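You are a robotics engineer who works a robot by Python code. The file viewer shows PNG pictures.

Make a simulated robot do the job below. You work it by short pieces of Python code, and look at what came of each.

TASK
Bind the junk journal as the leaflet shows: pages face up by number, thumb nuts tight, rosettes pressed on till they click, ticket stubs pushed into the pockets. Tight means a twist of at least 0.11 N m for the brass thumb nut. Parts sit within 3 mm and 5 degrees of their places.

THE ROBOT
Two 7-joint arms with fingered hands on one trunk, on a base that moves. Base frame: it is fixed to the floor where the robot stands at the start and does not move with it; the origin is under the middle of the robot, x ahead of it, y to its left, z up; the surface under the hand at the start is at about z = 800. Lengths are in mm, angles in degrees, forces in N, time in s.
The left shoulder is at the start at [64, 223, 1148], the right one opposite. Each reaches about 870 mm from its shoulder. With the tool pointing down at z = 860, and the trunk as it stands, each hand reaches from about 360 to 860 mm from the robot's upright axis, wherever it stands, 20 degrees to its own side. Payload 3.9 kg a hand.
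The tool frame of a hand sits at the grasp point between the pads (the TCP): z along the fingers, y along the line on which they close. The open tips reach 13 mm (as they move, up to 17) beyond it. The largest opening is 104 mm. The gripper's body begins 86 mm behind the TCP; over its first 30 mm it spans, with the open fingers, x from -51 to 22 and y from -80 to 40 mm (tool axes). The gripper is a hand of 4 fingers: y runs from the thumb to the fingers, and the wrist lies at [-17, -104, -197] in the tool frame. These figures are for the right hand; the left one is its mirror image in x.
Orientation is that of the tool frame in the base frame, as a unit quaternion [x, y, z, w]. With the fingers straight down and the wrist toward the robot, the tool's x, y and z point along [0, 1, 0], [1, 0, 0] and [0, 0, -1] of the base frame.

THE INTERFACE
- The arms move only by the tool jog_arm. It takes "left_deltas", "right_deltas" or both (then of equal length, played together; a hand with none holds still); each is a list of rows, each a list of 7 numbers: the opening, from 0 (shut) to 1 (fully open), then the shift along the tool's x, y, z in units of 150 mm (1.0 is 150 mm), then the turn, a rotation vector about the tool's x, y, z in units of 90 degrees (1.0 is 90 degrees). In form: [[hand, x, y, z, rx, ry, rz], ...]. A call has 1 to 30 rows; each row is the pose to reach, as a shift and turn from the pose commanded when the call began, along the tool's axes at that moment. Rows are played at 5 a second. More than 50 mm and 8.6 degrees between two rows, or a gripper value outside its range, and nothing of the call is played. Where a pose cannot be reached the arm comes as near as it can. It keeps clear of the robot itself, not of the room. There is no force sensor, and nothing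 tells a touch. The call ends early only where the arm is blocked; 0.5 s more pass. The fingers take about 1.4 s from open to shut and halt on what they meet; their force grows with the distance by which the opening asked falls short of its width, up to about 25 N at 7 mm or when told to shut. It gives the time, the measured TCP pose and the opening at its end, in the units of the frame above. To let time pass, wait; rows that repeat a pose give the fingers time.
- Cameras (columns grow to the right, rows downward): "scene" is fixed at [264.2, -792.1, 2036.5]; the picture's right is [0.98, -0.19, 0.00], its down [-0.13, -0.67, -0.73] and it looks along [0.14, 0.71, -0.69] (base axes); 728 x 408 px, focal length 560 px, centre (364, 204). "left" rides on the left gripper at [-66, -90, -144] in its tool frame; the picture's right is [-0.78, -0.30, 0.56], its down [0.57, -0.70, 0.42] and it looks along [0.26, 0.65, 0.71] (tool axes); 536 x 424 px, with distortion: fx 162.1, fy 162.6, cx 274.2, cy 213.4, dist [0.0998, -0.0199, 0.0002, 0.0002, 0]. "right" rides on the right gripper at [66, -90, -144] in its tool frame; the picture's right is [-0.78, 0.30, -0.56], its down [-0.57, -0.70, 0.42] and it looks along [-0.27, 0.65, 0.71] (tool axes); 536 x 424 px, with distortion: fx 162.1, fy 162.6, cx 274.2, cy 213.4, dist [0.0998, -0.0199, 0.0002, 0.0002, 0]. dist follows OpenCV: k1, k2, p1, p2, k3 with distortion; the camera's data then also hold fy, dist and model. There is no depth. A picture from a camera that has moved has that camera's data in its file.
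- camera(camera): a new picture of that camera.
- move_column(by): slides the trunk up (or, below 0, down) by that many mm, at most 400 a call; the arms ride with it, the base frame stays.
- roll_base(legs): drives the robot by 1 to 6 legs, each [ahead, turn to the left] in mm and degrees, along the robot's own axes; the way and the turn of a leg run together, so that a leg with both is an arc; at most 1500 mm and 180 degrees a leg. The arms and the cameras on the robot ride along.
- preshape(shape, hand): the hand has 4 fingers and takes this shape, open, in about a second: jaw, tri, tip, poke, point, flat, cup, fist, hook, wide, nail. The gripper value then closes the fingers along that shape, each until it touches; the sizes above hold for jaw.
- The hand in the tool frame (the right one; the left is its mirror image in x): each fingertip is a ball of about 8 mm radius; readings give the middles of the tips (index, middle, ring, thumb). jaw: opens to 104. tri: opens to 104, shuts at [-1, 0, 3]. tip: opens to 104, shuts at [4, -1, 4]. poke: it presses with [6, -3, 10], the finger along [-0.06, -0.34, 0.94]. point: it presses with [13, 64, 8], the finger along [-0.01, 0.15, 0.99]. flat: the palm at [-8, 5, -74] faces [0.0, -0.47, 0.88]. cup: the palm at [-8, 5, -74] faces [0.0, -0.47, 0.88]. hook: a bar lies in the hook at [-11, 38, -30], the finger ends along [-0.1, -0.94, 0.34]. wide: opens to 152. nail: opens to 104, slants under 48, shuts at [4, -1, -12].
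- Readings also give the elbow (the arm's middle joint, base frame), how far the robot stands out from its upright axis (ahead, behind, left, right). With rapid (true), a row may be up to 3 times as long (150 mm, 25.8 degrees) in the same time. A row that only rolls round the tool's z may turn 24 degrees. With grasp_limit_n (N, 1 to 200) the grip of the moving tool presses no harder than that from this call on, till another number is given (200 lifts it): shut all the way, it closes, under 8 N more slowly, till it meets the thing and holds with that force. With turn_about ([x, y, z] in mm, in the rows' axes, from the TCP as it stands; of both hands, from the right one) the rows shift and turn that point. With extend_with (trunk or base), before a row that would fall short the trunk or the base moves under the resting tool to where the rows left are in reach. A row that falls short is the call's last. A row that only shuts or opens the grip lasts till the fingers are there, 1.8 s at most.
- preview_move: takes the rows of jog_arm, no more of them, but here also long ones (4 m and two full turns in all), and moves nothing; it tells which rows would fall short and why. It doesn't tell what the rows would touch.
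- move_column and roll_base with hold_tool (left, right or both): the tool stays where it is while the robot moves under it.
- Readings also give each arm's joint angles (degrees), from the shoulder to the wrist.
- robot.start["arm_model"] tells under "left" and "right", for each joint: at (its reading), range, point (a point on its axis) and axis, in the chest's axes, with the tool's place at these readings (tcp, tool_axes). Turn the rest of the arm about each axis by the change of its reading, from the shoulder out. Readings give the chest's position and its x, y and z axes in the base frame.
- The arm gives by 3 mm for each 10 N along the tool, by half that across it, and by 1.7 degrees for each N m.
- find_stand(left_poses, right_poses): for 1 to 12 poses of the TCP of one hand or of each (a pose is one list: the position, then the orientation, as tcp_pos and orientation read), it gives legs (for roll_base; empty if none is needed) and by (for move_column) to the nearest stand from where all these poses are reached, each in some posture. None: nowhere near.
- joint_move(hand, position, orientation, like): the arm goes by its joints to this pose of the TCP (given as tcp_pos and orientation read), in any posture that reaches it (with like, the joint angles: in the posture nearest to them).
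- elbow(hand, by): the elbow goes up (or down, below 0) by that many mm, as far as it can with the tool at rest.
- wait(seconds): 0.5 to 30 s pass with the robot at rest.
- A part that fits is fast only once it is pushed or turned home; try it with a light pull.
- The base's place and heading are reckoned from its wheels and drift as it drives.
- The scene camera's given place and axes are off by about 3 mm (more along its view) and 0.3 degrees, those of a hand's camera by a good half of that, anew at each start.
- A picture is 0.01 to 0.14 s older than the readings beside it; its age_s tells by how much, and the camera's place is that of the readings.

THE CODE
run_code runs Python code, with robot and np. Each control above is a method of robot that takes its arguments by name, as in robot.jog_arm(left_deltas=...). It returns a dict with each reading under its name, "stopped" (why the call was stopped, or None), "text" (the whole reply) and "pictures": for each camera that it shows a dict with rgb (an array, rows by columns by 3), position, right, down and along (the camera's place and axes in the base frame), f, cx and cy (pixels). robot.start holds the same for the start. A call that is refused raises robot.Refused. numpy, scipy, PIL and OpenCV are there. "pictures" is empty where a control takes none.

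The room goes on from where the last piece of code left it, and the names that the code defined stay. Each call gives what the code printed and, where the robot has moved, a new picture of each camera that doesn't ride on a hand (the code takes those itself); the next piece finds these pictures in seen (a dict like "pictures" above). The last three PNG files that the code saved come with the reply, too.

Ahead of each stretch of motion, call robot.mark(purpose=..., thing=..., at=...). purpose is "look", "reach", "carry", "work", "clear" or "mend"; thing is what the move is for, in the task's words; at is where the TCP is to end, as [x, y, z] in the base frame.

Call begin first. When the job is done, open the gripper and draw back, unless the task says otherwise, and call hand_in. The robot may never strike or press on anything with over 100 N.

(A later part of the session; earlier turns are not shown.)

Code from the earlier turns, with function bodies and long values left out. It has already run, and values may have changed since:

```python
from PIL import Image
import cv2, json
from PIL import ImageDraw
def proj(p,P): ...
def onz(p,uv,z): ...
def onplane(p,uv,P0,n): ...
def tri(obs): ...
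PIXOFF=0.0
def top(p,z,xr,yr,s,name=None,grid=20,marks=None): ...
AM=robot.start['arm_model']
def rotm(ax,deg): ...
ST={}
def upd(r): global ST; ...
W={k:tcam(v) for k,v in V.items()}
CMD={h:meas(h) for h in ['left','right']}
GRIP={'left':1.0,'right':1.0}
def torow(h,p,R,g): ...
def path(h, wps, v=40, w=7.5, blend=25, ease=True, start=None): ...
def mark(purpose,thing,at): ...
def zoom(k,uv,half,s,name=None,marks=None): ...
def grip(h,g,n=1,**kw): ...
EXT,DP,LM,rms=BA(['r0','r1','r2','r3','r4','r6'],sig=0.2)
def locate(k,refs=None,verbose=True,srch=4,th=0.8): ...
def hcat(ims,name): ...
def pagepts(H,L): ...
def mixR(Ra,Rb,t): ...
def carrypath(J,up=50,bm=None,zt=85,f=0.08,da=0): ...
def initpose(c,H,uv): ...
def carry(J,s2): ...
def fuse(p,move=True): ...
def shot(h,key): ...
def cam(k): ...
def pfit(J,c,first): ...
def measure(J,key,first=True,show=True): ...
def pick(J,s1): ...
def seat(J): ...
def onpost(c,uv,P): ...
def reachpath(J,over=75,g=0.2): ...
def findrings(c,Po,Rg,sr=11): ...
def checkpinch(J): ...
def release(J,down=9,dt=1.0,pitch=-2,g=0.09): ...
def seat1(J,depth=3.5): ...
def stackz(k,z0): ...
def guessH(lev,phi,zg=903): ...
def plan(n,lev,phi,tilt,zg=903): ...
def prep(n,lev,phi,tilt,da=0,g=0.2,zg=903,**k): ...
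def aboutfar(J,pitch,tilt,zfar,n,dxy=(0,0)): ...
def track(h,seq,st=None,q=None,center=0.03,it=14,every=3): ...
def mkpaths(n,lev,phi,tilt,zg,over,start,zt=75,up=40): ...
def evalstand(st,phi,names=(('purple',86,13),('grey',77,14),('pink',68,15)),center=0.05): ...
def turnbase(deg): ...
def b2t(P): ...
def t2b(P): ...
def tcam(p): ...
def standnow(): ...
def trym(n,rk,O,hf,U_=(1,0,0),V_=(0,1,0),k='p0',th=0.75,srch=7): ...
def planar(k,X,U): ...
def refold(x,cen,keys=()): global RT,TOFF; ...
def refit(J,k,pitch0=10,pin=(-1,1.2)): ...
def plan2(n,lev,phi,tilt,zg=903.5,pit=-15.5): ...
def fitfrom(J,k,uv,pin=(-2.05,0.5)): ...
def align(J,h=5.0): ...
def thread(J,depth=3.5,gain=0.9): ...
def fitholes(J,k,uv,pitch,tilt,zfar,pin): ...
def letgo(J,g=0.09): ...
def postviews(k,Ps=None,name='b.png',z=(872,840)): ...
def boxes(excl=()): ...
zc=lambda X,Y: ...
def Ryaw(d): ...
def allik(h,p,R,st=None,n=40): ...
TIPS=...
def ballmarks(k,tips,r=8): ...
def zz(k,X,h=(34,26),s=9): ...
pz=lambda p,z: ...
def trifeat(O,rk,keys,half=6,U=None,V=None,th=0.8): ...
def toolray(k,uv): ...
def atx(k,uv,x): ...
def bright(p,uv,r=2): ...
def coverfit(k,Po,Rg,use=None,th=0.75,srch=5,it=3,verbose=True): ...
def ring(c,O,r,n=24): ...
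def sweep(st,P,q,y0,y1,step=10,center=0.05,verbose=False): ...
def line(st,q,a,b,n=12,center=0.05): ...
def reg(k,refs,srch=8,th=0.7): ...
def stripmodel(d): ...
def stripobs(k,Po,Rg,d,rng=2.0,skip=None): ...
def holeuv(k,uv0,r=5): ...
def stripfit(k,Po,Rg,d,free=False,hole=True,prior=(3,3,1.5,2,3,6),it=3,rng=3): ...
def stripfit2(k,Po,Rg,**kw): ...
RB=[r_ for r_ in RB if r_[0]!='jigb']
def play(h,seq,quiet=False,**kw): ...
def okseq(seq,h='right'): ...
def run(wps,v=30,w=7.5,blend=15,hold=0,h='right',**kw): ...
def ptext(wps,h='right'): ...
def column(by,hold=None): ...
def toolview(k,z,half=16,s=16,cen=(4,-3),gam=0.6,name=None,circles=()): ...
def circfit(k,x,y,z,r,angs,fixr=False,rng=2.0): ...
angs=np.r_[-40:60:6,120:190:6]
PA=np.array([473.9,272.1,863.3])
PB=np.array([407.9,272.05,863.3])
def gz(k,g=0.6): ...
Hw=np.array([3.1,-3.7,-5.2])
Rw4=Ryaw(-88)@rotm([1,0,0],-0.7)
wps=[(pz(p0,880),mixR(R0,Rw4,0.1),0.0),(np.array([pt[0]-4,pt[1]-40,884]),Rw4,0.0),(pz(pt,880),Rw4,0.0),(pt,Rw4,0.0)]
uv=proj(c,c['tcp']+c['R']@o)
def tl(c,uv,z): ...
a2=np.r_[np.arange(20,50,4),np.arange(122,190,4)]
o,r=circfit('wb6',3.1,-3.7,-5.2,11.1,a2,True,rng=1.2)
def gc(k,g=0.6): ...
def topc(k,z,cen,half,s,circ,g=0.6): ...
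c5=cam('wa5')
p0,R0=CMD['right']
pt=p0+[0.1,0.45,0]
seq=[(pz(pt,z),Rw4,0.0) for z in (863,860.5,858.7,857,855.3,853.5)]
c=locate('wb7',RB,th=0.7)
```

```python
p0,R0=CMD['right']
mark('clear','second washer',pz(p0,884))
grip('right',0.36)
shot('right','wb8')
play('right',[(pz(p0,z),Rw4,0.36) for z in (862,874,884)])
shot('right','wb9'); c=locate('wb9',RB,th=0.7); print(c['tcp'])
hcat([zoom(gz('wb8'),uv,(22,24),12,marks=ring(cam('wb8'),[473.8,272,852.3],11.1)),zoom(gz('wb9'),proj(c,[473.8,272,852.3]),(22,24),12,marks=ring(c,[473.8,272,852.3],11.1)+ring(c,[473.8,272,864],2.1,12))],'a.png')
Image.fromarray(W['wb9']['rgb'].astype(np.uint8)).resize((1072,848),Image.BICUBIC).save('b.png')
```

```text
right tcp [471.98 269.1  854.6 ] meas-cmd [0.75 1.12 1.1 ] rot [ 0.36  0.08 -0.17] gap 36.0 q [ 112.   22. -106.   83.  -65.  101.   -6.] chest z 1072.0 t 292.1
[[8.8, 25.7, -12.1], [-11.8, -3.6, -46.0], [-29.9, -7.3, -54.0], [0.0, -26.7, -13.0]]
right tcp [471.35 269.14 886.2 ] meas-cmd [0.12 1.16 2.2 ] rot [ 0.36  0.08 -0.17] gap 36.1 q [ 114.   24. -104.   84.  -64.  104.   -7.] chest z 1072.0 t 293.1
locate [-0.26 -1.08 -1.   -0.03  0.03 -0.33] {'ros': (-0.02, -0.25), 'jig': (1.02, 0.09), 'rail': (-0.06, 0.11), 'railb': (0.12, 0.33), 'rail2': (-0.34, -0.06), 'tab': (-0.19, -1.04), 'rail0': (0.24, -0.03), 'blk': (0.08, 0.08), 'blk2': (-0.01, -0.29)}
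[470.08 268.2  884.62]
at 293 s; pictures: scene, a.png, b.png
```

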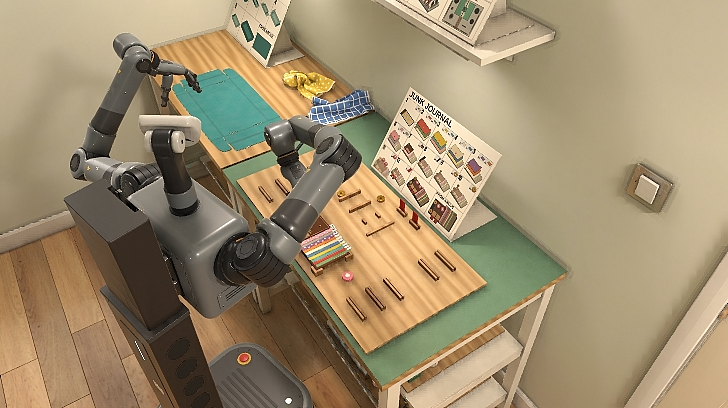

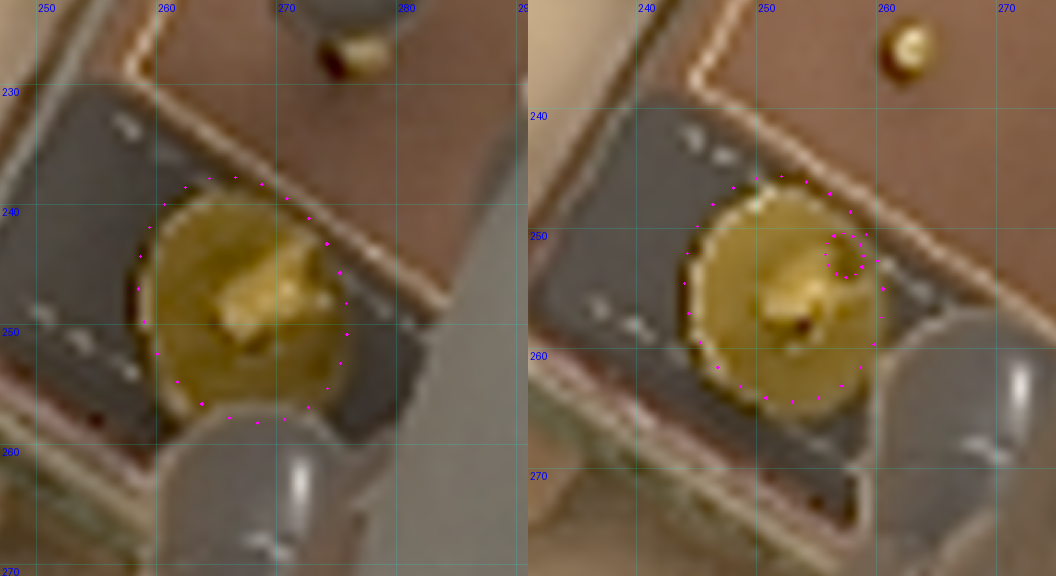

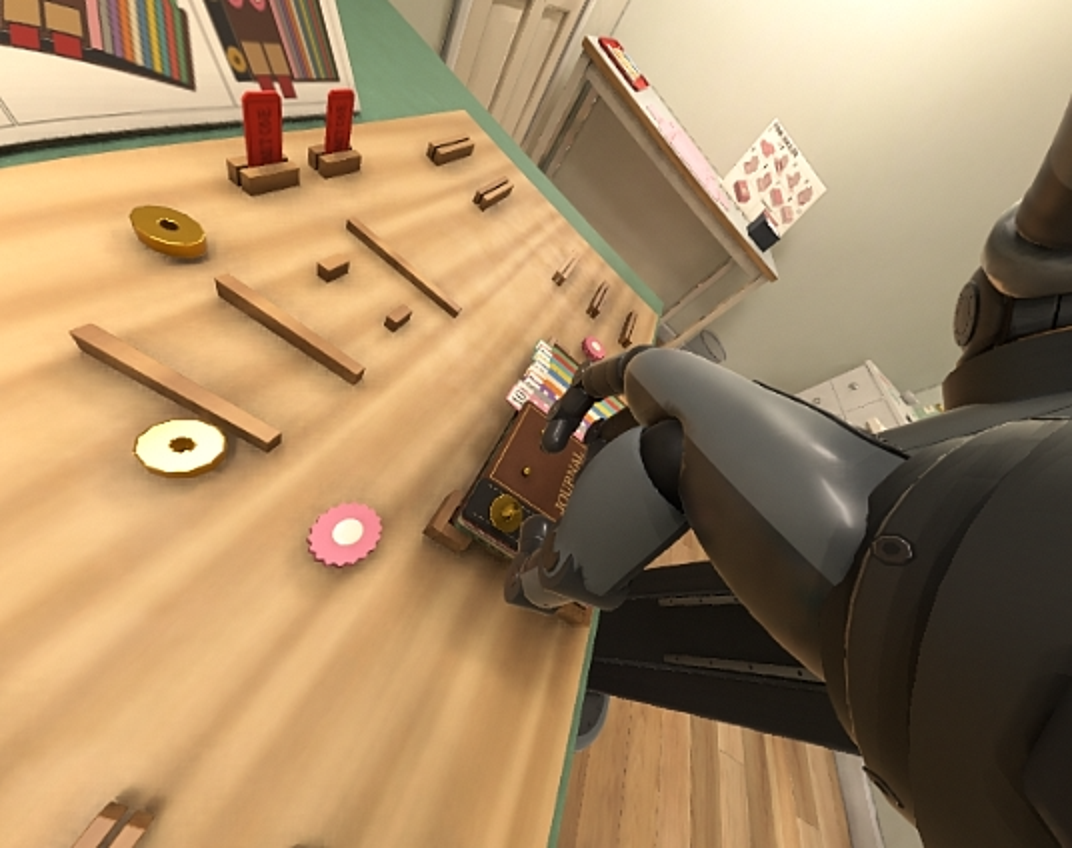

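```python
N1=np.array([613,311.7,822.5]); N2=np.array([705.6,223.3,822.5])
ims=[]
for k in ['wa8','wb7']:
    c=cam(k); ims.append(zoom(gz(k,0.7),proj(c,N2-[0,0,4]),(28,22),10,marks=ring(c,N2,13)+ring(c,pz(N2,812),6,12)))
hcat(ims,'a.png')
ims=[]
for k in ['wa8','wb7']:
    c=cam(k); ims.append(zoom(gz(k,0.7),proj(c,N1-[0,0,4]),(34,26),8,marks=ring(c,N1,13)+ring(c,pz(N1,812),6,12)))
hcat(ims,'b.png')
# which pictures see the nuts at a low angle and large
L=[]
for k in W:
    if 'tcp' not in W[k] or W[k].get('hand')!='right': continue
    try: c=cam(k)
    except Exception: continue
    for n,N in (('1',N1),('2',N2)):
        u=proj(c,N); d=N-c['position']
        if 10<u[0]<300 and 10<u[1]<414:
            sz=np.linalg.norm(proj(c,N)-proj(c,N-[0,0,10])); L.append((round(sz,1),k,n,round(np.degrees(np.arctan2(-d[2],np.linalg.norm(d[:2])))),u.round()))
L.sort(key=lambda t:-t[0]); print(L[:14])
```

```text
[(np.float64(13.9), 'cv5', '1', 41, array([36., 96.])), (np.float64(13.8), 'cv8', '1', 41, array([35., 96.])), (np.float64(13.7), 'cv6', '1', 41, array([36., 98.])), (np.float64(12.8), 'cv1', '1', 45, array([ 17., 114.])), (np.float64(11.5), 'cv4', '1', 46, array([ 24., 126.])), (np.float64(11.4), 'cv10', '1', 45, array([ 71., 134.])), (np.float64(11.3), 'wa7', '1', 46, array([ 31., 124.])), (np.float64(11.3), 'wa7', '2', 31, array([64., 33.])), (np.float64(10.8), 'wa6', '2', 32, array([61., 41.])), (np.float64(10.7), 'wa6', '1', 47, array([ 29., 132.])), (np.float64(10.6), 'cv18', '1', 48, array([ 68., 161.])), (np.float64(10.6), 'cv19', '1', 48, array([ 68., 161.])), (np.float64(10.5), 'cv17', '1', 48, array([ 70., 161.])), (np.float64(10.3), 'cv9', '1', 47, array([ 83., 135.]))]
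at 293 s; pictures: a.png, b.png
```

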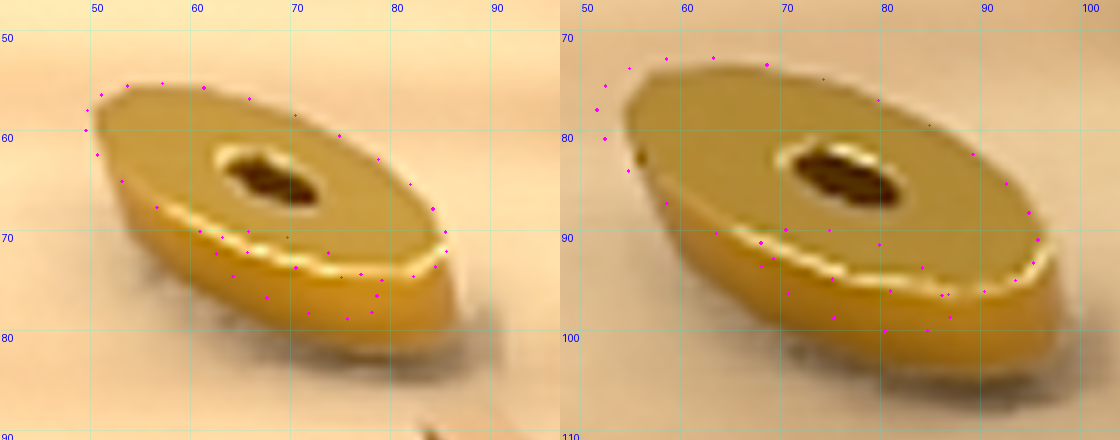

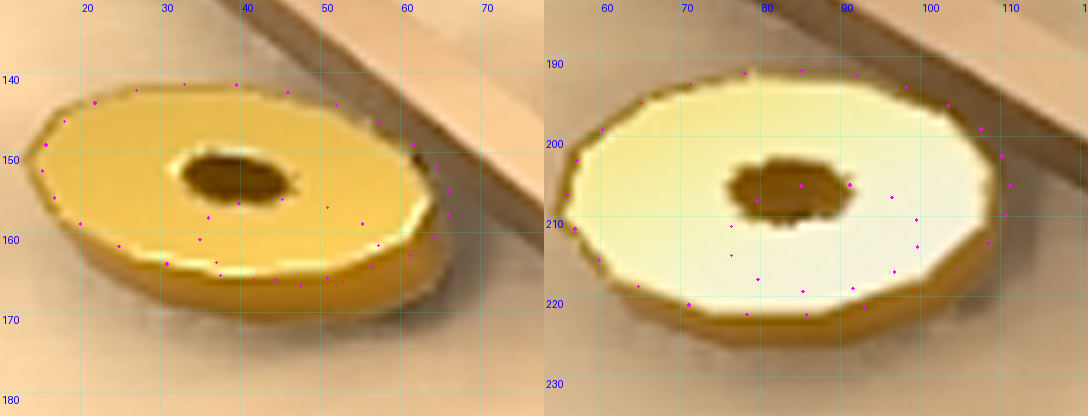

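```python
def holec(k,P):
    c=cam(k); u=proj(c,P); 
    if not(12<u[0]<524 and 12<u[1]<412): return None
    u0,v0=int(u[0])-12,int(u[1])-10; im=c['rgb'][v0:v0+21,u0:u0+25].astype(float)
    g=im[...,0]+im[...,1]; lo=np.percentile(g,3); hi=np.median(g); m=(g<(lo+hi)/2).astype(np.uint8)
    n,lab,st,ce=cv2.connectedComponentsWithStats(m)
    if n<2: return None
    d=np.linalg.norm(ce[1:]-(u-[u0,v0]),axis=1); i=np.argmin(d)+1
    if d[i-1]>5: return None
    w=np.clip((hi-g)/(hi-lo),0,1)*cv2.dilate((lab==i).astype(np.uint8),np.ones((3,3)))
    yy,xx=np.mgrid[:21,:25]; return np.array([(w*xx).sum()/w.sum()+u0,(w*yy).sum()/w.sum()+v0])-PIXOFF
print(PIXOFF)
for N in (N1,N2):
    obs=[];ks=[]
    for k in [k for k in W if k in DP and W[k].get('hand')=='right'][-45:]:
        h=holec(k,N)
        if h is not None: obs.append((cam(k),h)); ks.append(k)
    X,e=tri(obs); good=[i for i in range(len(obs)) if np.abs(e[i]).max()<1.6]
    X,e=tri([obs[i] for i in good]); print(X,[(ks[i],tuple(x.tolist())) for i,x in zip(good,e)])
```

```text
0.0
[613.86 312.82 823.01] [('grey3', (0.6, 0.2)), ('grey4', (0.2, 0.2)), ('grey4b', (0.3, 0.3)), ('grey4c', (0.4, 0.5)), ('grey5', (0.1, 0.2)), ('pink2', (0.1, 0.2)), ('pink5', (0.1, 0.0)), ('cv0', (0.1, 0.0)), ('cv1', (-0.0, -0.3)), ('cv4', (-0.0, -0.1)), ('cv5', (-0.1, -0.2)), ('cv6', (0.1, -0.1)), ('cv7', (0.0, -0.0)), ('cv8', (-0.5, -0.5)), ('cv9', (0.0, -0.5)), ('cv10', (-0.3, 0.1)), ('cv17', (-0.1, 0.3)), ('cv18', (-0.0, 0.2)), ('cv19', (-0.0, 0.2)), ('cv22', (-0.1, 0.3)), ('cv23', (-0.2, 1.0)), ('cv24', (0.3, 1.1)), ('cv25', (0.1, 1.0)), ('wa5', (-0.0, -0.6)), ('wa6', (-0.3, -0.9)), ('wa8', (-0.5, -0.5)), ('wb6', (-1.0, -0.3)), ('wb7', (-1.2, -0.2)), ('wb9', (-1.0, -0.2))]
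[705.22 222.89 823.45] [('grey5', (-0.1, 0.8)), ('pink5', (0.5, 1.1)), ('cv0', (0.1, 0.3)), ('cv1', (-0.4, 0.2)), ('cv2', (-0.2, 0.1)), ('cv3', (-0.2, 0.1)), ('cv4', (-0.2, 0.4)), ('cv5', (-0.2, 0.1)), ('cv6', (-0.2, 0.2)), ('cv7', (-0.2, 0.1)), ('cv8', (-0.3, 0.1)), ('cv9', (-0.2, 0.0)), ('cv10', (-0.2, 0.3)), ('cv11', (-0.4, 0.1)), ('cv12', (-0.2, 0.2)), ('cv13', (-0.3, 0.4)), ('cv14', (-0.3, 0.0)), ('cv15', (-0.1, 0.2)), ('cv16', (-0.3, 0.4)), ('cv17', (-0.2, 0.1)), ('cv18', (0.2, 0.3)), ('cv19', (0.2, 0.3)), ('cv22', (-0.3, 0.3)), ('cv23', (-0.2, 0.7)), ('cv24', (-0.1, 0.4)), ('cv25', (-0.0, 0.3)), ('wa5', (0.8, -0.3)), ('wa6', (0.6, -0.8)), ('wa8', (0.4, -0.6)), ('wb6', (-1.1, -1.2)), ('wb7', (-1.3, -1.1)), ('wb9', (-1.3, -1.1))]
at 293 s; pictures: none, as the robot has not moved
```

```python
N1=np.array([613.9,312.8,823.3]); N2=np.array([705.3,223.0,823.3])
print(ST["right joints allow a turn about the tool's z of"]); print(AM['right']['rg'])
print(TIPS)
def pv(seq,h='right'):
    r=robot.preview_move(**{h+'_deltas':[torow(h,*s) for s in seq]}); return r['text']
for P in (PA,PB):
    p=pz(P,870)
    print(P,'ccw:',pv([(p,Ryaw(y),0.3) for y in range(-80,131,10)])[:300])
    print(P,'cw:',pv([(p,Ryaw(y),0.3) for y in range(-90,-301,-10)])[:300])
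```

```text
[200.0, -160.0]
[[ -66.  170.]
 [ -23.  147.]
 [-147.  147.]
 [   2.  144.]
 [-164.  164.]
 [-115.  115.]
 [-172.  172.]]
{'cv1': [[12.1, 58.0, 3.2], [-11.2, 59.4, 4.2], [-36.0, 61.0, -0.1], [-0.4, -61.2, 1.5]], 'cv2': [[12.5, 61.1, 2.6], [-11.1, 63.7, 1.6], [-34.5, 64.0, -0.5], [-0.5, -63.8, -0.4]], 'cv3': [[12.3, 53.5, 4.0], [-10.5, 56.5, 4.0], [-33.7, 51.9, -0.4], [-1.5, -61.9, -0.7]], 'cv4': [[12.0, 56.9, 2.4], [-10.5, 56.5, 4.0], [-35.4, 57.1, 0.6], [0.1, -57.6, 0.5]], 'cv5': [[13.1, 64.7, -0.3], [-11.1, 64.5, 1.1], [-35.1, 64.6, -2.7], [0.4, -65.2, -0.7]], 'cv6': [[11.8, 58.7, 3.5], [-10.7, 60.6, 3.6], [-35.0, 57.7, -0.8], [-0.6, -61.6, 0.9]], 'cv7': [[12.0, 57.7, 3.2], [-10.7, 60.6, 3.6], [-34.9, 60.0, 0.0], [0.2, -60.3, 0.6]], 'cv8': [[11.9, 57.7, 3.0], [-10.9, 60.8, 2.6], [-33.8, 55.0, -0.1], [0.2, -61.3, 0.2]], 'cv9': [[11.9, 57.7, 3.0], [-11.0, 59.8, 2.7], [-34.4, 53.8, -0.3], [0.1, -61.7, 0.6]], 'cv10': [[13.3, 62.5, 1.2], [-11.6, 65.9, -0.1], [-34.9, 66.0, -3.0], [-0.4, -66.2, -1.3]], 'cv11': [[13.3, 66.2, -2.1], [-10.4, 66.9, -0.3], [-35.8, 65.8, -3.9], [-0.3, -68.4, -3.0]], 'cv12': [[12.2, 59.3, 1.6], [-11.6, 58.9, 2.9], [-34.7, 58.6, 0.1], [0.2, -60.3, 1.8]], 'cv13': [[12.3, 56.0, 2.7], [-12.1, 56.6, 3.9], [-34.7, 58.6, 0.1], [-0.3, -57.8, 2.1]], 'cv14': [[12.8, 65.6, -1.9], [-11.3, 66.0, 0.4], [-35.5, 64.9, -4.0], [-0.2, -65.7, -1.6]], 'cv16': [[11.2, 56.4, 4.1], [-11.0, 57.2, 3.4], [-34.0, 50.9, 0.2], [0.1, -60.0, 0.8]], 'cv17': [[13.5, 64.5, 0.5], [-10.9, 65.3, 2.1], [-34.8, 66.3, -3.4], [1.8, -65.8, -1.5]], 'cv18': [[11.7, 58.8, 3.1], [-10.9, 60.9, 2.8], [-34.6, 58.1, 0.6], [0.0, -61.8, 0.1]], 'cv20': [[11.7, 58.8, 3.1], [-10.4, 60.0, 2.9], [-34.3, 56.6, 1.4], [0.0, -61.8, 0.1]], 'cv21': [[10.4, 50.6, 4.6], [-10.8, 57.8, 4.1], [-34.0, 55.9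, 1.5], [0.7, -59.3, 1.0]], 'cv22': [[11.6, 59.7, 1.8], [-11.8, 65.7, 0.4], [-34.9, 65.3, -3.5], [0.0, -64.7, -1.7]], 'cv23': [[13.5, 65.4, -1.4], [-11.3, 66.3, 0.1], [-34.8, 66.3, -4.2], [-0.4, -66.8, -1.4]], 'cv24': [[12.5, 62.0, 0.9], [-10.9, 59.7, 3.0], [-34.8, 58.1, -1.7], [-0.3, -63.1, -0.1]], 'cv25': [[11.6, 60.9, 1.0], [-10.9, 59.7, 3.0], [-35.5, 58.4, -0.4], [0.5, -61.5, 1.3]], 'cv26': [[12.5, 59.0, 2.2], [-10.2, 59.4, 3.5], [-35.5, 58.4, -0.4], [-0.3, -62.1, 0.3]], 'cv27': [[12.5, 59.0, 2.2], [-10.2, 59.4, 3.5], [-35.5, 58.4, -0.4], [-0.3, -62.1, 0.3]], 'cv28': [[12.5, 59.0, 2.2], [-10.2, 59.4, 3.5], [-35.5, 58.4, -0.4], [-0.3, -62.1, 0.3]], 'cv29': [[12.5, 59.0, 2.2], [-10.2, 59.4, 3.5], [-35.5, 58.4, -0.4], [-0.3, -62.1, 0.3]], 'st1': [[9.7, 22.6, -11.7], [-11.6, -3.0, -46.4], [-29.4, -6.0, -54.2], [0.2, -25.9, -12.7]], 'st2': [[9.1, 23.5, -11.7], [-11.6, -3.0, -46.4], [-29.4, -6.0, -54.2], [1.1, -26.2, -13.4]], 'st3': [[9.1, 23.5, -11.7], [-11.6, -3.0, -46.4], [-29.4, -6.0, -54.2], [1.1, -26.2, -13.4]], 'st4': [[8.9, 15.0, -9.9], [-11.6, -3.0, -46.4], [-29.4, -6.0, -54.2], [0.5, -21.3, -12.1]], 'st5': [[7.7, 13.3, -10.4], [-11.3, -3.0, -51.5], [-29.3, -6.9, -59.1], [-1.5, -21.2, -11.5]], 'st6': [[7.7, 13.3, -10.4], [-10.6, -3.1, -55.6], [-29.8, -6.8, -63.1], [-1.5, -21.2, -11.5]], 'st7': [[7.7, 13.3, -10.4], [-10.6, -3.1, -55.6], [-29.8, -6.8, -63.1], [-1.5, -21.2, -11.5]], 'st8': [[7.2, 4.5, -11.4], [-10.8, -2.9, -45.8], [-29.3, -7.0, -54.4], [1.6, -9.9, -13.1]], 'wa1': [[9.0, 23.1, -11.5], [-11.0, -3.8, -46.4], [-29.3, -7.0, -54.4], [-0.4, -25.0, -13.0]], 'wa2': [[9.0, 23.1, -11.5], [-11.0, -3.8, -46.4], [-29.3, -7.0, -54.4], [-0.4, -25.0, -13.0]], 'wa4': [[8.4, 10.6, -11.4], [-10.9, -3.1, -56.4], [-30.1, -5.8, -61.9], [-0.3, -19.1, -12.0]], 'wa5': [[8.4,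 10.6, -11.4], [-10.9, -3.1, -56.4], [-30.1, -5.8, -61.9], [-0.3, -19.1, -12.0]]}
[473.9 272.1 863.3] ccw: right hand would fall short: row 18, 19 (row 18: joint 7 at its end (1 is at the shoulder); short by 0.0 mm and 12.0 degrees; another posture of the arm reaches the last pose; with extend_with the robot looks for a place from which the rows are in reach)
right fingertips at the last pose, as now ben
[473.9 272.1 863.3] cw: right hand would fall short: row 19, 20 (row 19: joint 7 at its end (1 is at the shoulder); short by 0.0 mm and 13.0 degrees; another posture of the arm reaches the last pose; with extend_with the robot looks for a place from which the rows are in reach)
right fingertips at the last pose, as now ben
[407.9  272.05 863.3 ] ccw: right hand would fall short: row 18 (row 18: joint 7 at its end (1 is at the shoulder); short by 0.0 mm and 4.0 degrees; another posture of the arm reaches the last pose; with extend_with the robot looks for a place from which the rows are in reach)
right fingertips at the last pose, as now bent (ba
[407.9  272.05 863.3 ] cw: right hand would fall short: row 19 (row 19: joint 7 at its end (1 is at the shoulder); short by 0.0 mm and 4.0 degrees; another posture of the arm reaches the last pose; with extend_with the robot looks for a place from which the rows are in reach)
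right fingertips at the last pose, as now bent (ba
at 293 s; pictures: scene
```

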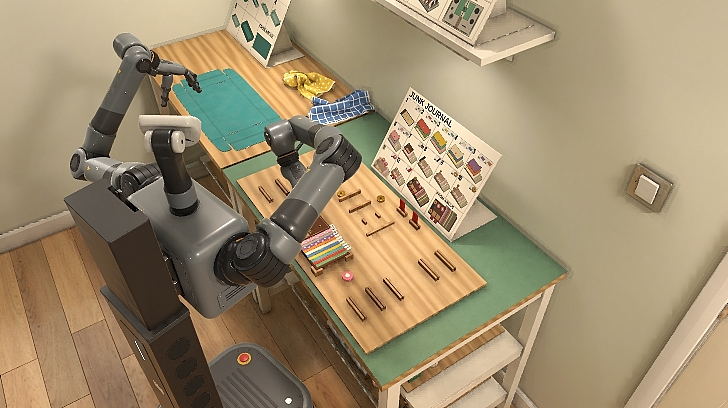

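```python
am=robot.start['arm_model']['right']
print({k:(v if k!='joints' else '...') for k,v in am.items()} if isinstance(am,dict) else am)
q=np.array(ST['right_joint angles']); st=standnow()
y,q1=sweep(st,pz(PA,868),q,-90,80,20,verbose=True)
print()
y,q2=sweep(st,pz(PA,868),q,-90,-260,20,verbose=True)
```

```text
{'at': [89.65, 48.15, -58.77, 105.49, -113.41, 93.55, -107.18], 'range': [[-66.0, 170.0], [-23.0, 147.0], [-147.0, 147.0], [2.0, 144.0], [-164.0, 164.0], [-115.0, 115.0], [-172.0, 172.0]], 'point': [[69.8, -153.7, 0.1], [90.4, -217.2, 19.6], [164.8, -260.0, 32.3], [351.5, -334.4, 70.3], [401.3, -237.8, 101.5], [400.2, 1.4, 118.7], [433.3, 1.4, 74.8]], 'axis': [[0.0, -0.9554, 0.2954], [-0.006, -0.2954, -0.9554], [0.8574, -0.4931, 0.1471], [-0.2617, -0.1717, 0.9498], [0.198, 0.9536, 0.227], [-0.7629, 0.2953, -0.5751], [0.602, 0.0001, -0.7985]], 'slides': [False, False, False, False, False, False, False], 'tcp': [504.7, 18.2, -77.8], 'tool_axes': [[-0.0001, 1.0, 0.0], [1.0, 0.0001, 0.0002], [0.0002, 0.0, -1.0]], 'A': array([[ 0.  , -0.96,  0.3 ],
       [-0.01, -0.3 , -0.96],
       [ 0.86, -0.49,  0.15],
       [-0.26, -0.17,  0.95],
       [ 0.2 ,  0.95,  0.23],
       [-0.76,  0.3 , -0.58],
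       [ 0.6 ,  0.  , -0.8 ]]), 'Pt': array([[  69.8, -153.7,    0.1],
       [  90.4, -217.2,   19.6],
       [ 164.8, -260. ,   32.3],
       [ 351.5, -334.4,   70.3],
       [ 401.3, -237.8,  101.5],
       [ 400.2,    1.4,  118.7],
       [ 433.3,    1.4,   74.8]]), 'rg': array([[ -66.,  170.],
       [ -23.,  147.],
       [-147.,  147.],
       [   2.,  144.],
       [-164.,  164.],
       [-115.,  115.],
       [-172.,  172.]])}
-90.0 15 [ 114.   22. -107.   82.  -62.  100.   -7.] [ 453.   64. 1206.] 3.0
-70.0 19 [ 118.   23. -108.   89.  -69.   96.  -20.] [ 444.   63. 1226.] 13.0
-50.0 25 [ 121.   26. -107.   97.  -78.   90.  -32.] [ 439.   52. 1243.] 12.0
-30.0 31 [ 122.   31. -106.  106.  -88.   84.  -43.] [ 438.   32. 1254.] 12.0
-10.0 30 [ 122.   37. -105.  114.  -98.   77.  -56.] [ 442.    2. 1259.] 13.0
10.0 24 [ 120.   44. -104.  120. -106.   68.  -71.] [ 447.  -38. 1255.] 15.0
30.0 20 [ 116.   52. -103.  124. -111.   56.  -90.] [ 450.  -82. 1242.] 19.0
50.0 21 [ 112.   59. -103.  123. -108.   43. -117.] [ 448. -119. 1227.] 26.0
70.0 16 [ 105.   64. -103.  119.  -91.   32. -156.] [ 449. -145. 1203.] 39.0

-90.0 15 [ 114.   22. -107.   82.  -62.  100.   -7.] [ 453.   64. 1206.] 3.0
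-110.0 14 [ 112.   23. -109.   77.  -52.  101.    6.] [ 459.   60. 1195.] 13.0
-130.0 16 [ 109.   25. -110.   75.  -44.   99.   21.] [ 468.   46. 1184.] 15.0
-150.0 21 [ 106.   29. -108.   76.  -39.   94.   36.] [ 477.   22. 1173.] 15.0
-170.0 28 [ 102.   35. -106.   80.  -35.   87.   52.] [ 484.  -10. 1165.] 16.0
-190.0 38 [  99.   42. -104.   86.  -34.   77.   68.] [ 486.  -48. 1159.] 16.0
-210.0 45 [  97.   49. -102.   93.  -34.   65.   84.] [ 482.  -85. 1157.] 16.0
-230.0 43 [  97.   56. -102.  101.  -37.   51.  101.] [ 473. -118. 1161.] 17.0
-250.0 35 [ 100.   61. -106.  109.  -43.   37.  122.] [ 461. -139. 1178.] 21.0
at 293 s; pictures: none, as the robot has not moved
```

```python
mark('reach','thumb nut',pz(N2,829))
upd(robot.preshape(shape='tri',hand='right')); GRIP['right']=1.0
print(ST['right_fingertips'])
p0,R0=CMD['right']
Rn=Ryaw(30)
pn=N2-Rn@np.array([-1,0.8,0])
wps=[(np.array([560,250,895.]),Ryaw(-40),0.7),(pz(pn,880),Ryaw(22),0.36),(pz(pn,848),Rn,0.33)]
seq=path('right',wps,36,7.5,25); print(len(seq),okseq(seq))
print(track('right',seq,every=5)[:2])
```

```text
[[11.9, 56.8, 3.0], [-11.2, 52.2, 4.4], [-29.9, -7.3, -54.0], [0.2, -57.6, 2.1]]
17 True
0 0.0 13 [ 116.   25. -106.   84.  -65.  102.  -12.] [ 452.   56. 1216.]
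5 0.0 26 [ 120.   34. -109.   93.  -83.   89.  -45.] [ 447.   14. 1247.]
10 0.0 41 [ 114.   49. -106.   97. -102.   70.  -82.] [ 459.  -65. 1229.]
15 0.0 37 [  98.   58.  -99.   87.  -98.   44. -135.] [ 469. -126. 1169.]
16 0.0 33 [  95.   58.  -98.   87.  -98.   42. -139.] [ 471. -128. 1159.]
(np.float64(12.871072018110198), np.float64(5.241240154723264e-13))
at 294 s; pictures: scene
```

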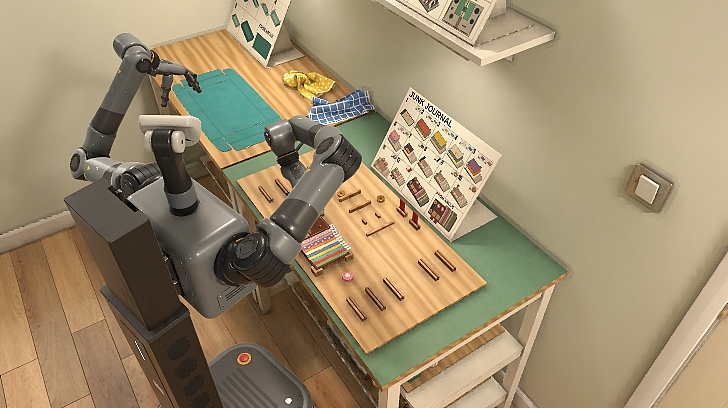

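```python
play('right',seq+[seq[-1]],grasp_limit_n=200)
shot('right','n1'); TIPS['n1']=ST['right_fingertips']; print(TIPS['n1'])
c=cam('n1'); print(c['tcp'])
Image.fromarray(W['n1']['rgb'].astype(np.uint8)).resize((1072,848),Image.BICUBIC).save('a.png')
topc('n1',823.3,N2[:2],30,14,[(N2[0],N2[1],13),(N2[0],N2[1],3.3)]).save('b.png')
```

```text
right tcp [704.41 224.15 848.8 ] meas-cmd [0.3  0.68 0.8 ] rot [ 0.09 -0.08 -0.  ] gap 32.5 q [ 100.   57. -104.   87.  -94.   39. -139.] chest z 1068.0 t 299.8
[[9.2, 24.9, 5.5], [-11.6, 24.3, 4.2], [-29.9, -7.3, -54.0], [0.7, -26.1, 3.2]]
[704.1  224.19 848.54]
at 300 s; pictures: scene, a.png, b.png
```

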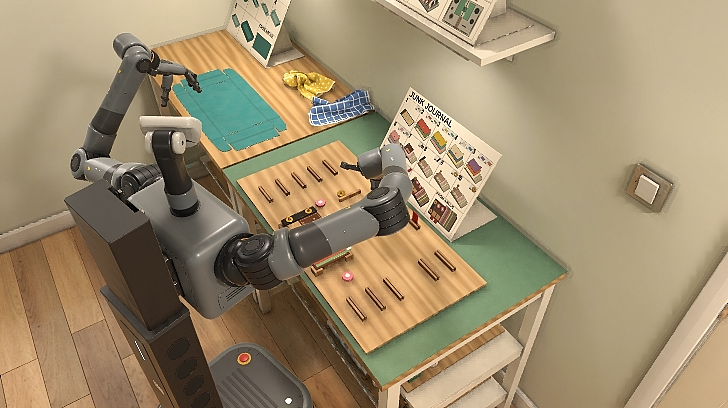

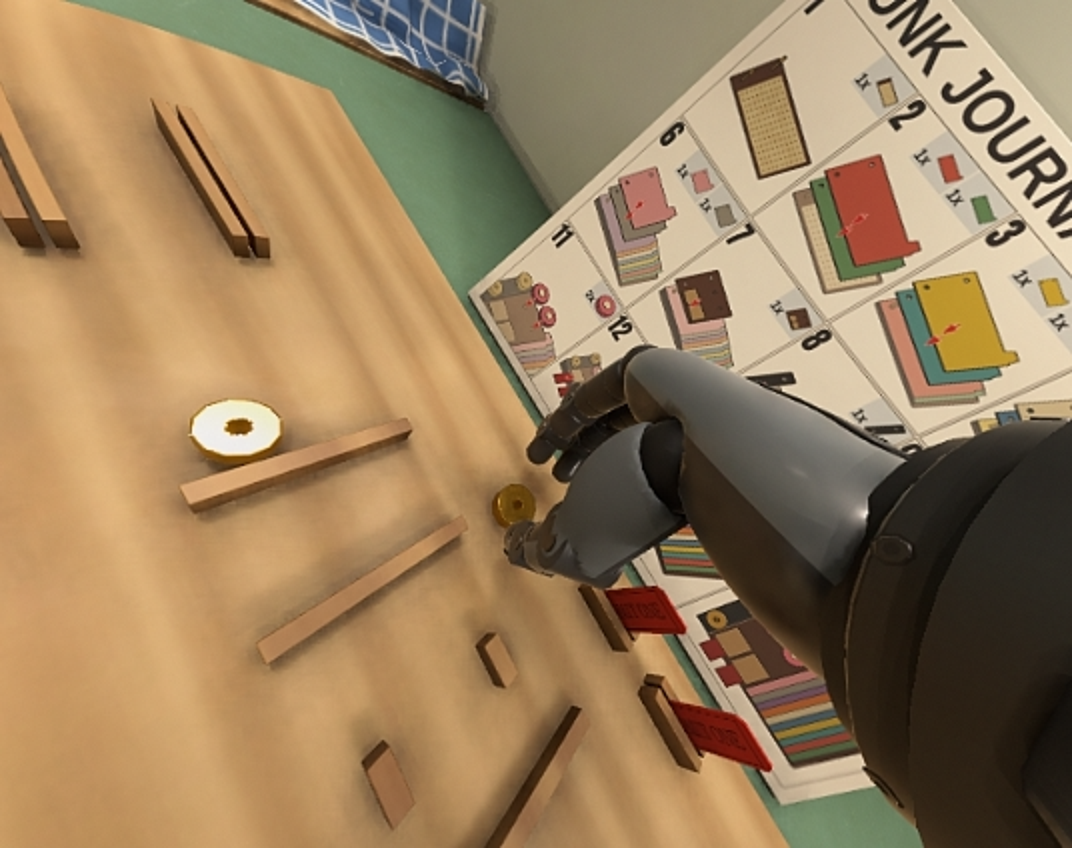

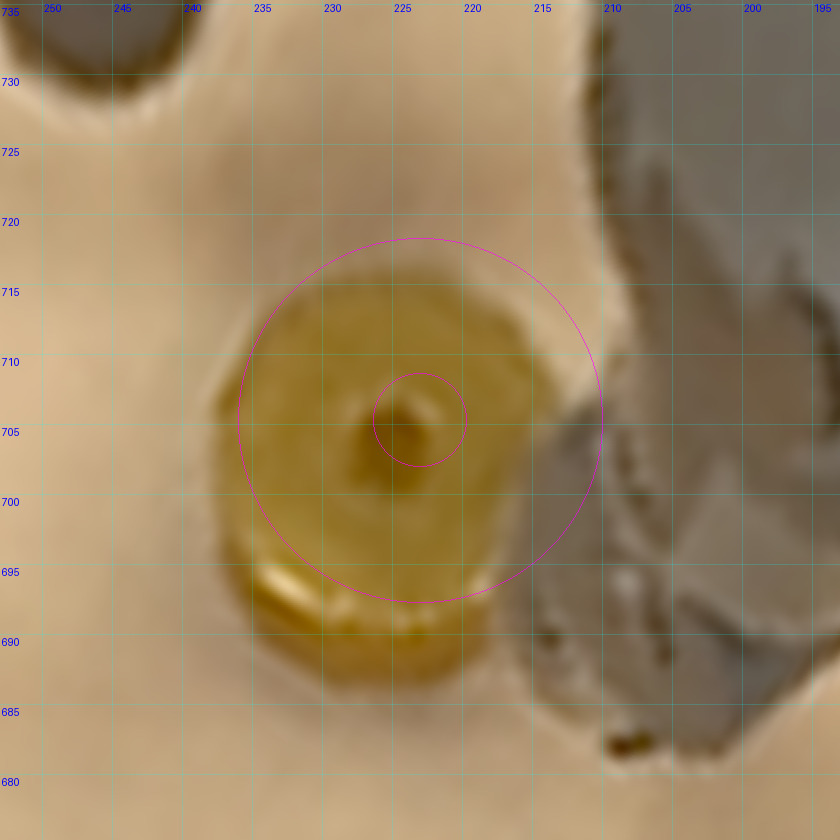

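```python
c=cam('n1')
print('nut1',onz(c,holec('n1',N1),823.3),'nut2',onz(c,holec('n1',[703.3,225.1,823.3]),823.3))
X,U=reg('n1',RB,srch=8,th=0.6); print()
top(c,821.5,(570,750),(50,340),3.6,'a.png',10,marks=[(594,233),(670,233),(594,294),(583,121),(607,170),(657,170),N1[:2],N2[:2]])
top(cam('cv30'),821.5,(570,750),(50,340),3.6,'b.png',10,marks=[(594,233),(670,233),(594,294),(583,121),(607,170),(657,170),N1[:2],N2[:2]])
```

```text
Traceback (most recent call last):
  File "code206", line 2, in <module>
    print('nut1',onz(c,holec('n1',N1),823.3),'nut2',onz(c,holec('n1',[703.3,225.1,823.3]),823.3))
                 ~~~^^^^^^^^^^^^^^^^^^^^^^^^
  File "code3", line 30, in onz
    d=ray(p,uv); return p['position']+d*(z-p['position'][2])/d[2]
  File "code3", line 22, in ray
    xd=(uv[0]-p['cx'])/p['f']; yd=(uv[1]-p['cy'])/p.get('fy',p['f']); x,y=xd,yd
        ~~^^^
TypeError: 'NoneType' object is not subscriptable
at 300 s; pictures: none, as the robot has not moved
```

```python
c=cam('n1')
X,U=reg('n1',RB,srch=8,th=0.6); print()
mk=[(594,233),(670,233),(594,294),(583,121),(607,170),(657,170),N1[:2],N2[:2]]
top(c,821.5,(570,750),(50,340),3.6,'a.png',10,marks=mk)
top(cam('cv30'),821.5,(570,750),(50,340),3.6,'b.png',10,marks=mk)
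```

```text
railb 0.72 [-5.2  3.9] | rail2 0.61 [-3.1  4.2] | blk2 0.75 [-0.3  0.5] |
at 300 s; pictures: a.png, b.png
```

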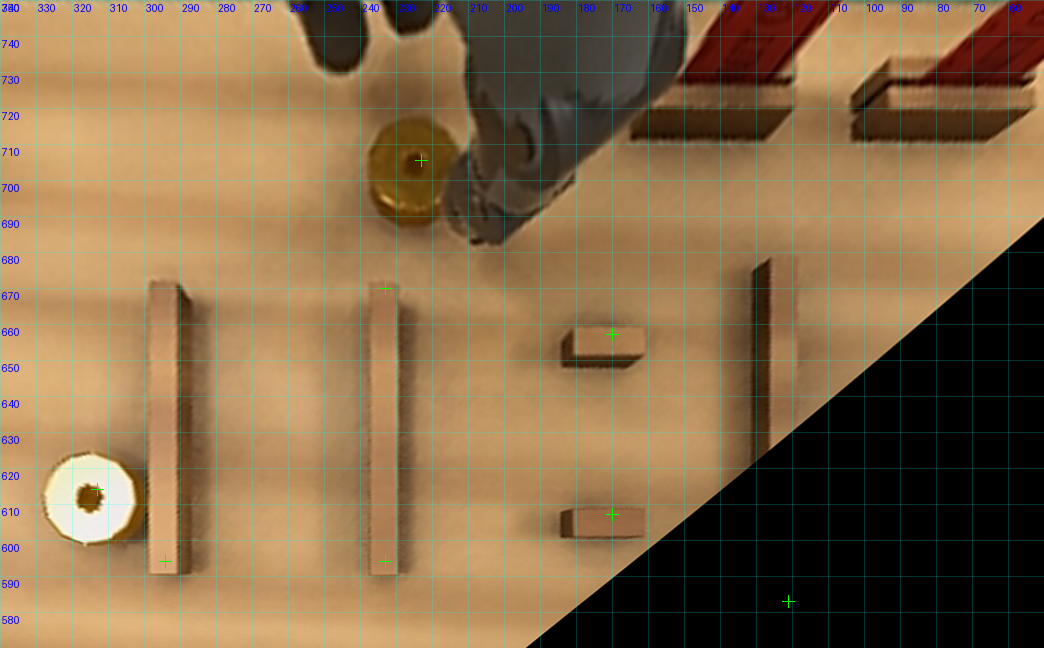

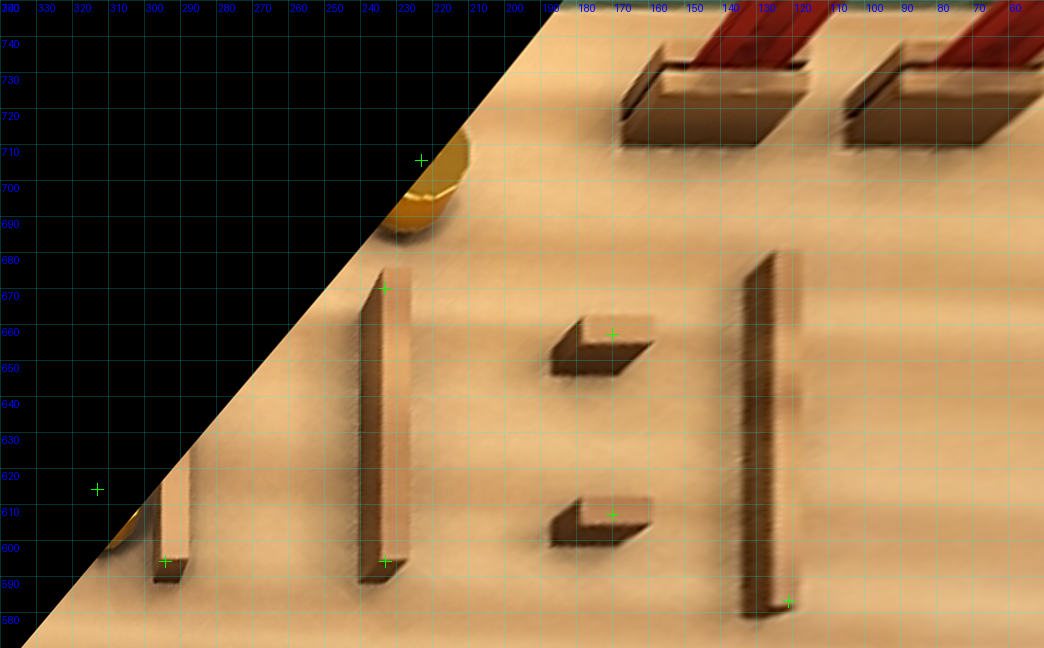

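```python
c=cam('n1')
Rt=lambda y,t=-2.3: Ryaw(y)@rotm([1,0,0],t)
Nn=np.array([703.3,225.0,821.0])
off=c['tcp']-CMD['right'][0]
Hn0=np.array([-1.2,0.7,4.1])
pn=Nn-Rt(30)@Hn0-off; print(pn,off)
pn[2]=824.8
seq=[(pz(pn,838),Rt(30,-1.5),0.33),(pz(pn,830),Rt(30),0.33),(pz(pn,826),Rt(30),0.33),(pn,Rt(30),0.33),(pn,Rt(30),0.33)]
assert okseq(seq); play('right',seq)
shot('right','n2'); TIPS['n2']=ST['right_fingertips']; print(TIPS['n2'])
c=cam('n2'); print(c['tcp'])
zoom(gz('n2'),proj(c,Nn),(30,30),15,'a.png',marks=ballmarks('n2',[TIPS['n2'][i] for i in (0,1,3)])+ring(c,pz(Nn,823.3),12.8))
```

```text
[701.96 224.89 824.53] [-0.    0.72  0.54]
right tcp [701.56 226.18 825.5 ] meas-cmd [-0.39  1.29  0.7 ] rot [ 0.02  0.37 -0.11] gap 32.5 q [ 100.   56. -107.   88.  -99.   35. -132.] chest z 1067.5 t 301.0
[[9.2, 24.9, 5.5], [-11.6, 24.3, 4.2], [-29.9, -7.3, -54.0], [0.7, -26.1, 3.2]]
[701.05 226.42 824.97]
at 301 s; pictures: scene, a.png
```

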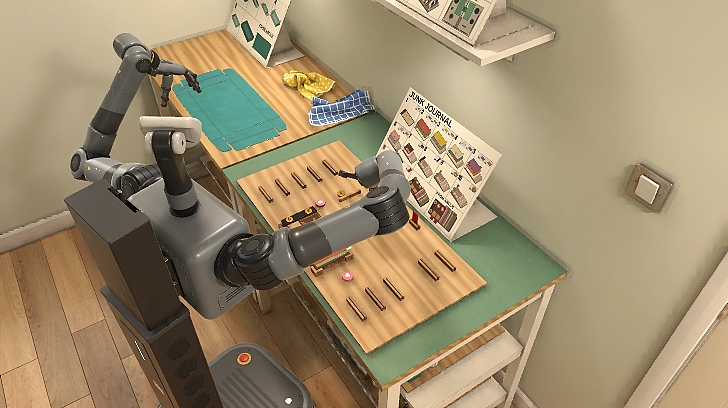

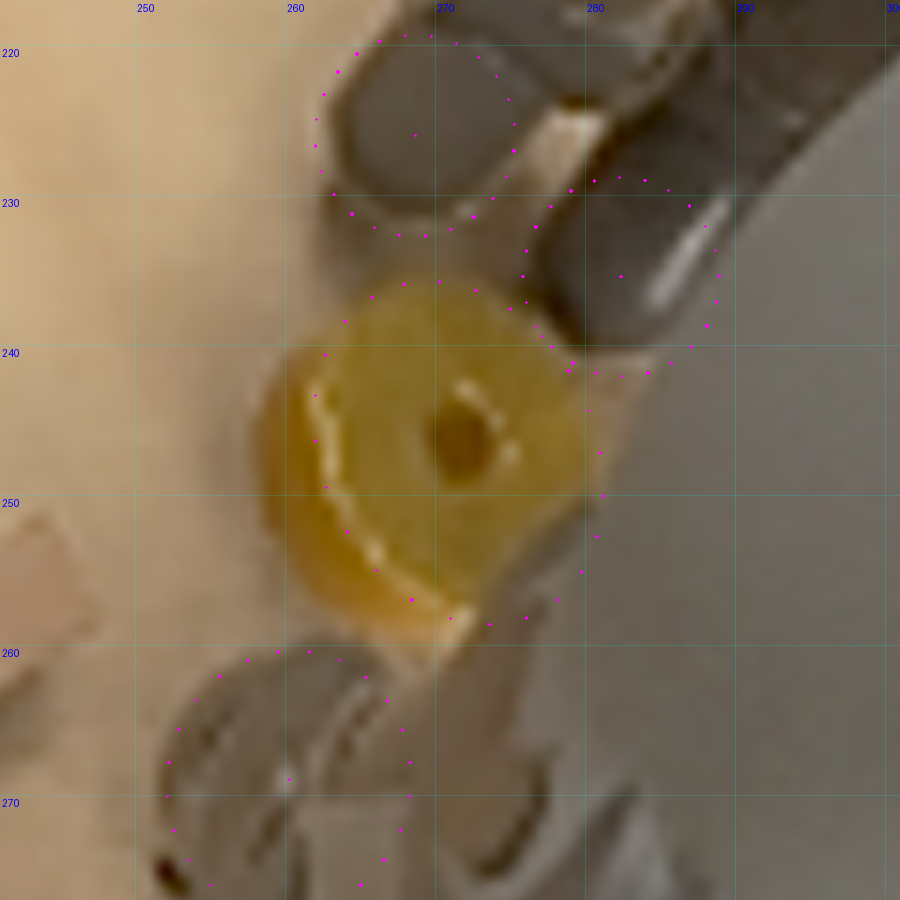

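```python
grip('right',0.18)
shot('right','n3'); TIPS['n3']=ST['right_fingertips']
mark('carry','thumb nut',pz(PA,872))
p0,R0=CMD['right']
play('right',[(pz(p0,z),R0,0.18) for z in (830,839,850,858)])
shot('right','n4'); TIPS['n4']=ST['right_fingertips']; print(TIPS['n4'])
uvn=np.array([271,246])
hcat([zoom(gz(k),uvn,(22,26),12,marks=ballmarks(k,[TIPS[k][i] for i in (0,1,3)])) for k in ('n3','n4')],'a.png')
```

```text
right tcp [701.93 226.03 825.5 ] meas-cmd [-0.02  1.14  0.7 ] rot [ 0.02  0.37 -0.11] gap 19.6 q [ 100.   56. -107.   88.  -99.   35. -132.] chest z 1067.7 t 302.1
[[8.3, 15.3, 3.9], [-11.5, 16.2, 4.4], [-29.9, -7.1, -57.7], [0.4, -16.9, 2.0]]
right tcp [700.25 226.4  858.8 ] meas-cmd [-1.71  1.51  0.8 ] rot [ 0.1   0.29 -0.1 ] gap 20.0 q [ 102.   58. -106.   89.  -96.   38. -136.] chest z 1067.7 t 303.4
[[8.3, 15.3, 3.9], [-10.6, 17.1, 3.3], [-30.3, -5.8, -63.2], [0.2, -17.8, 3.5]]
at 303 s; pictures: scene, a.png
```

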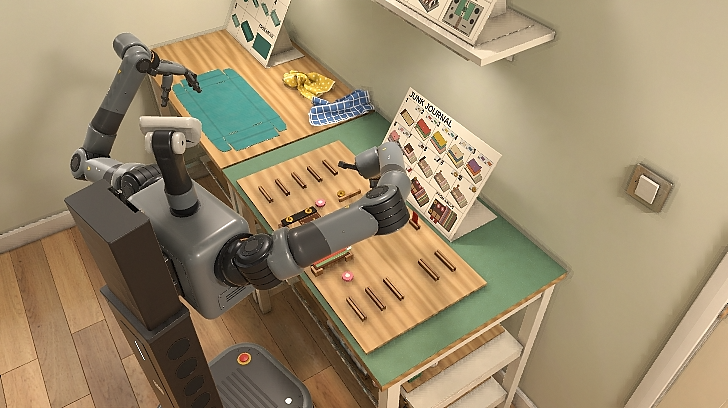

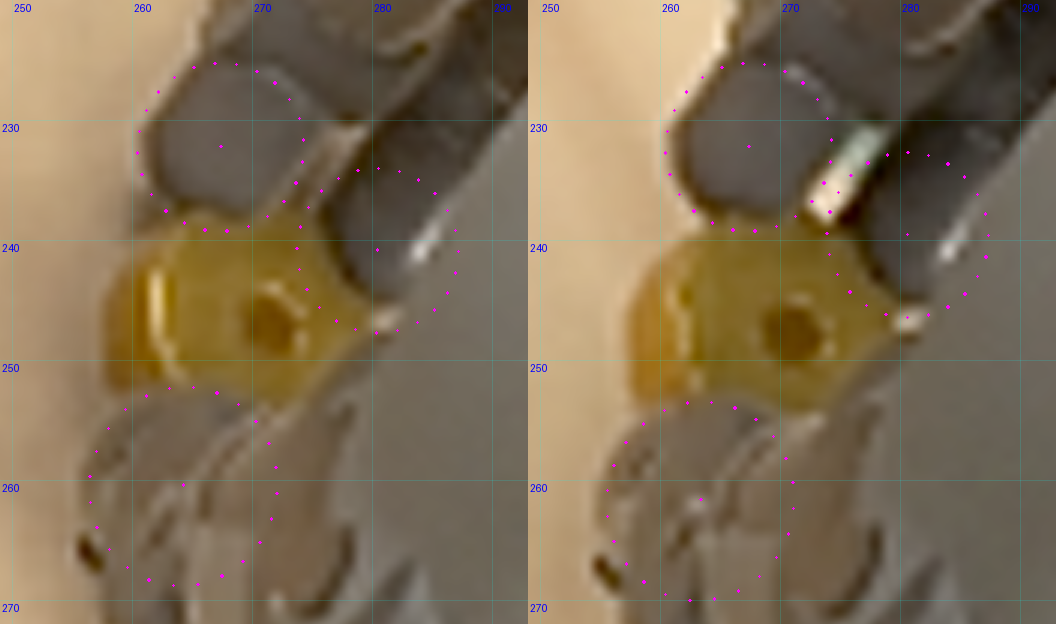

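```python
for k in ('n2','n3','n4'):
    c=cam(k); h=holec(k,c['tcp']+c['R']@np.array([-1.5,0,1.7])); print(k,h,[tl(c,h,z).round(2) for z in (1.2,1.9,2.6)])
c=cam('n2'); print('top on board in tool',c['R'].T@(onz(c,holec('n2',pz(Nn,823.3)),823.3)-c['tcp']))
hcat([toolview(k,1.9,18,10,cen=(0,0),circles=[(-1.5,0,12.8),(-1.5,0,3)]) for k in ('n2','n3','n4')],'a.png')
hcat([zoom(gz(k,0.7),(269,247),(15,13),12) for k in ('n2','n3','n4')],'b.png')
```

```text
n2 [271.65 246.55] [array([-1.71,  0.94,  1.2 ]), array([-2.03,  1.37,  1.9 ]), array([-2.36,  1.81,  2.6 ])]
n3 [270.51 247.02] [array([-0.61, -0.35,  1.2 ]), array([-0.93,  0.08,  1.9 ]), array([-1.25,  0.51,  2.6 ])]
n4 [270.94 247.87] [array([-1.45, -0.93,  1.2 ]), array([-1.77, -0.51,  1.9 ]), array([-2.09, -0.08,  2.6 ])]
top on board in tool [-1.96  1.24  1.71]
at 303 s; pictures: a.png, b.png
```

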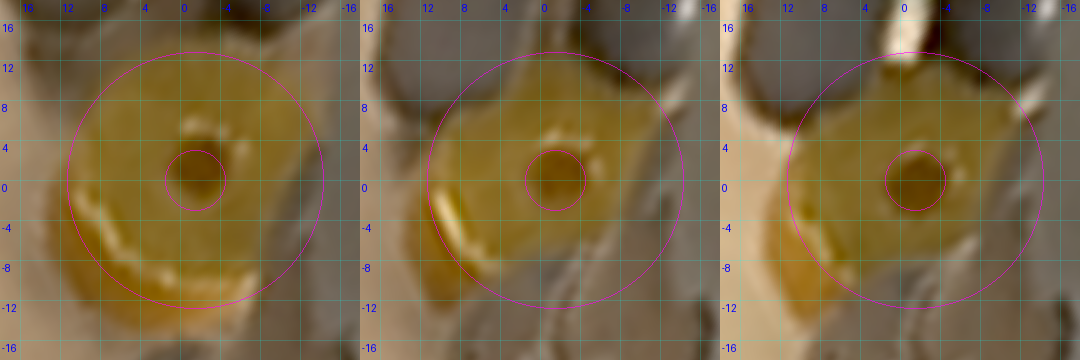

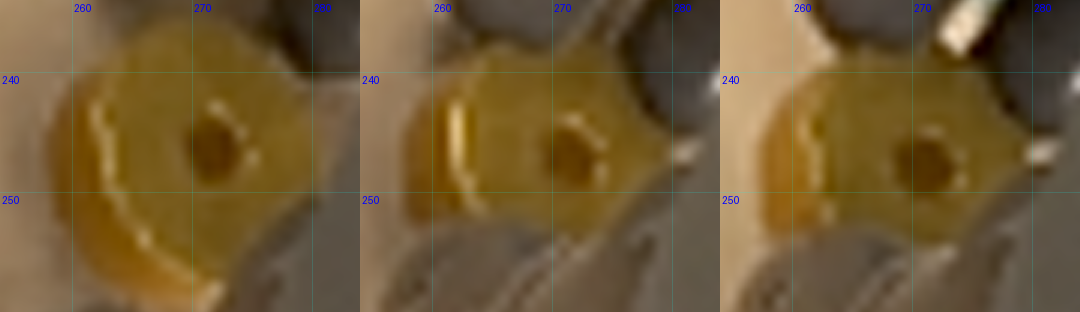

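```python
Tn=np.array([-1.8,-0.3,2.1])
PAn=np.array([473.8,272.0,0])
Y0=50
pt=pz(PAn,896)-Rt(Y0)@Tn+np.array([-1.0,0.5,0])
p0,R0=CMD['right']
wps=[(np.array([680,228,895.]),Rt(32),0.18),(pz(pt,905)+[20,0,0],Rt(Y0),0.18),(pt,Rt(Y0),0.18)]
run(wps,v=30,blend=20,hold=1)
shot('right','n5'); TIPS['n5']=ST['right_fingertips']; print(TIPS['n5'])
c=cam('n5'); print(c['tcp'],c['position'])
Image.fromarray(W['n5']['rgb'].astype(np.uint8)).resize((1072,848),Image.BICUBIC).save('a.png')
zoom(gz('n5'),(258,255),(30,26),16,'b.png',marks=ring(c,pz(PAn,864),2.1,12)+ring(c,pz(PAn,852.3),11.1))
```

```text
right tcp [470.68 273.3  899.6 ] meas-cmd [-0.88 -0.52  1.49] rot [ 0.06 -0.15 -0.24] gap 18.6 q [ 114.   63. -100.  126. -105.   44. -118.] chest z 1068.6 t 306.1
[[8.3, 15.3, 3.9], [-11.0, 17.1, 4.0], [-30.3, -6.3, -60.2], [0.1, -18.2, 3.0]]
[471.07 273.69 899.16] [ 360.    243.34 1038.43]
at 306 s; pictures: scene, a.png, b.png
```

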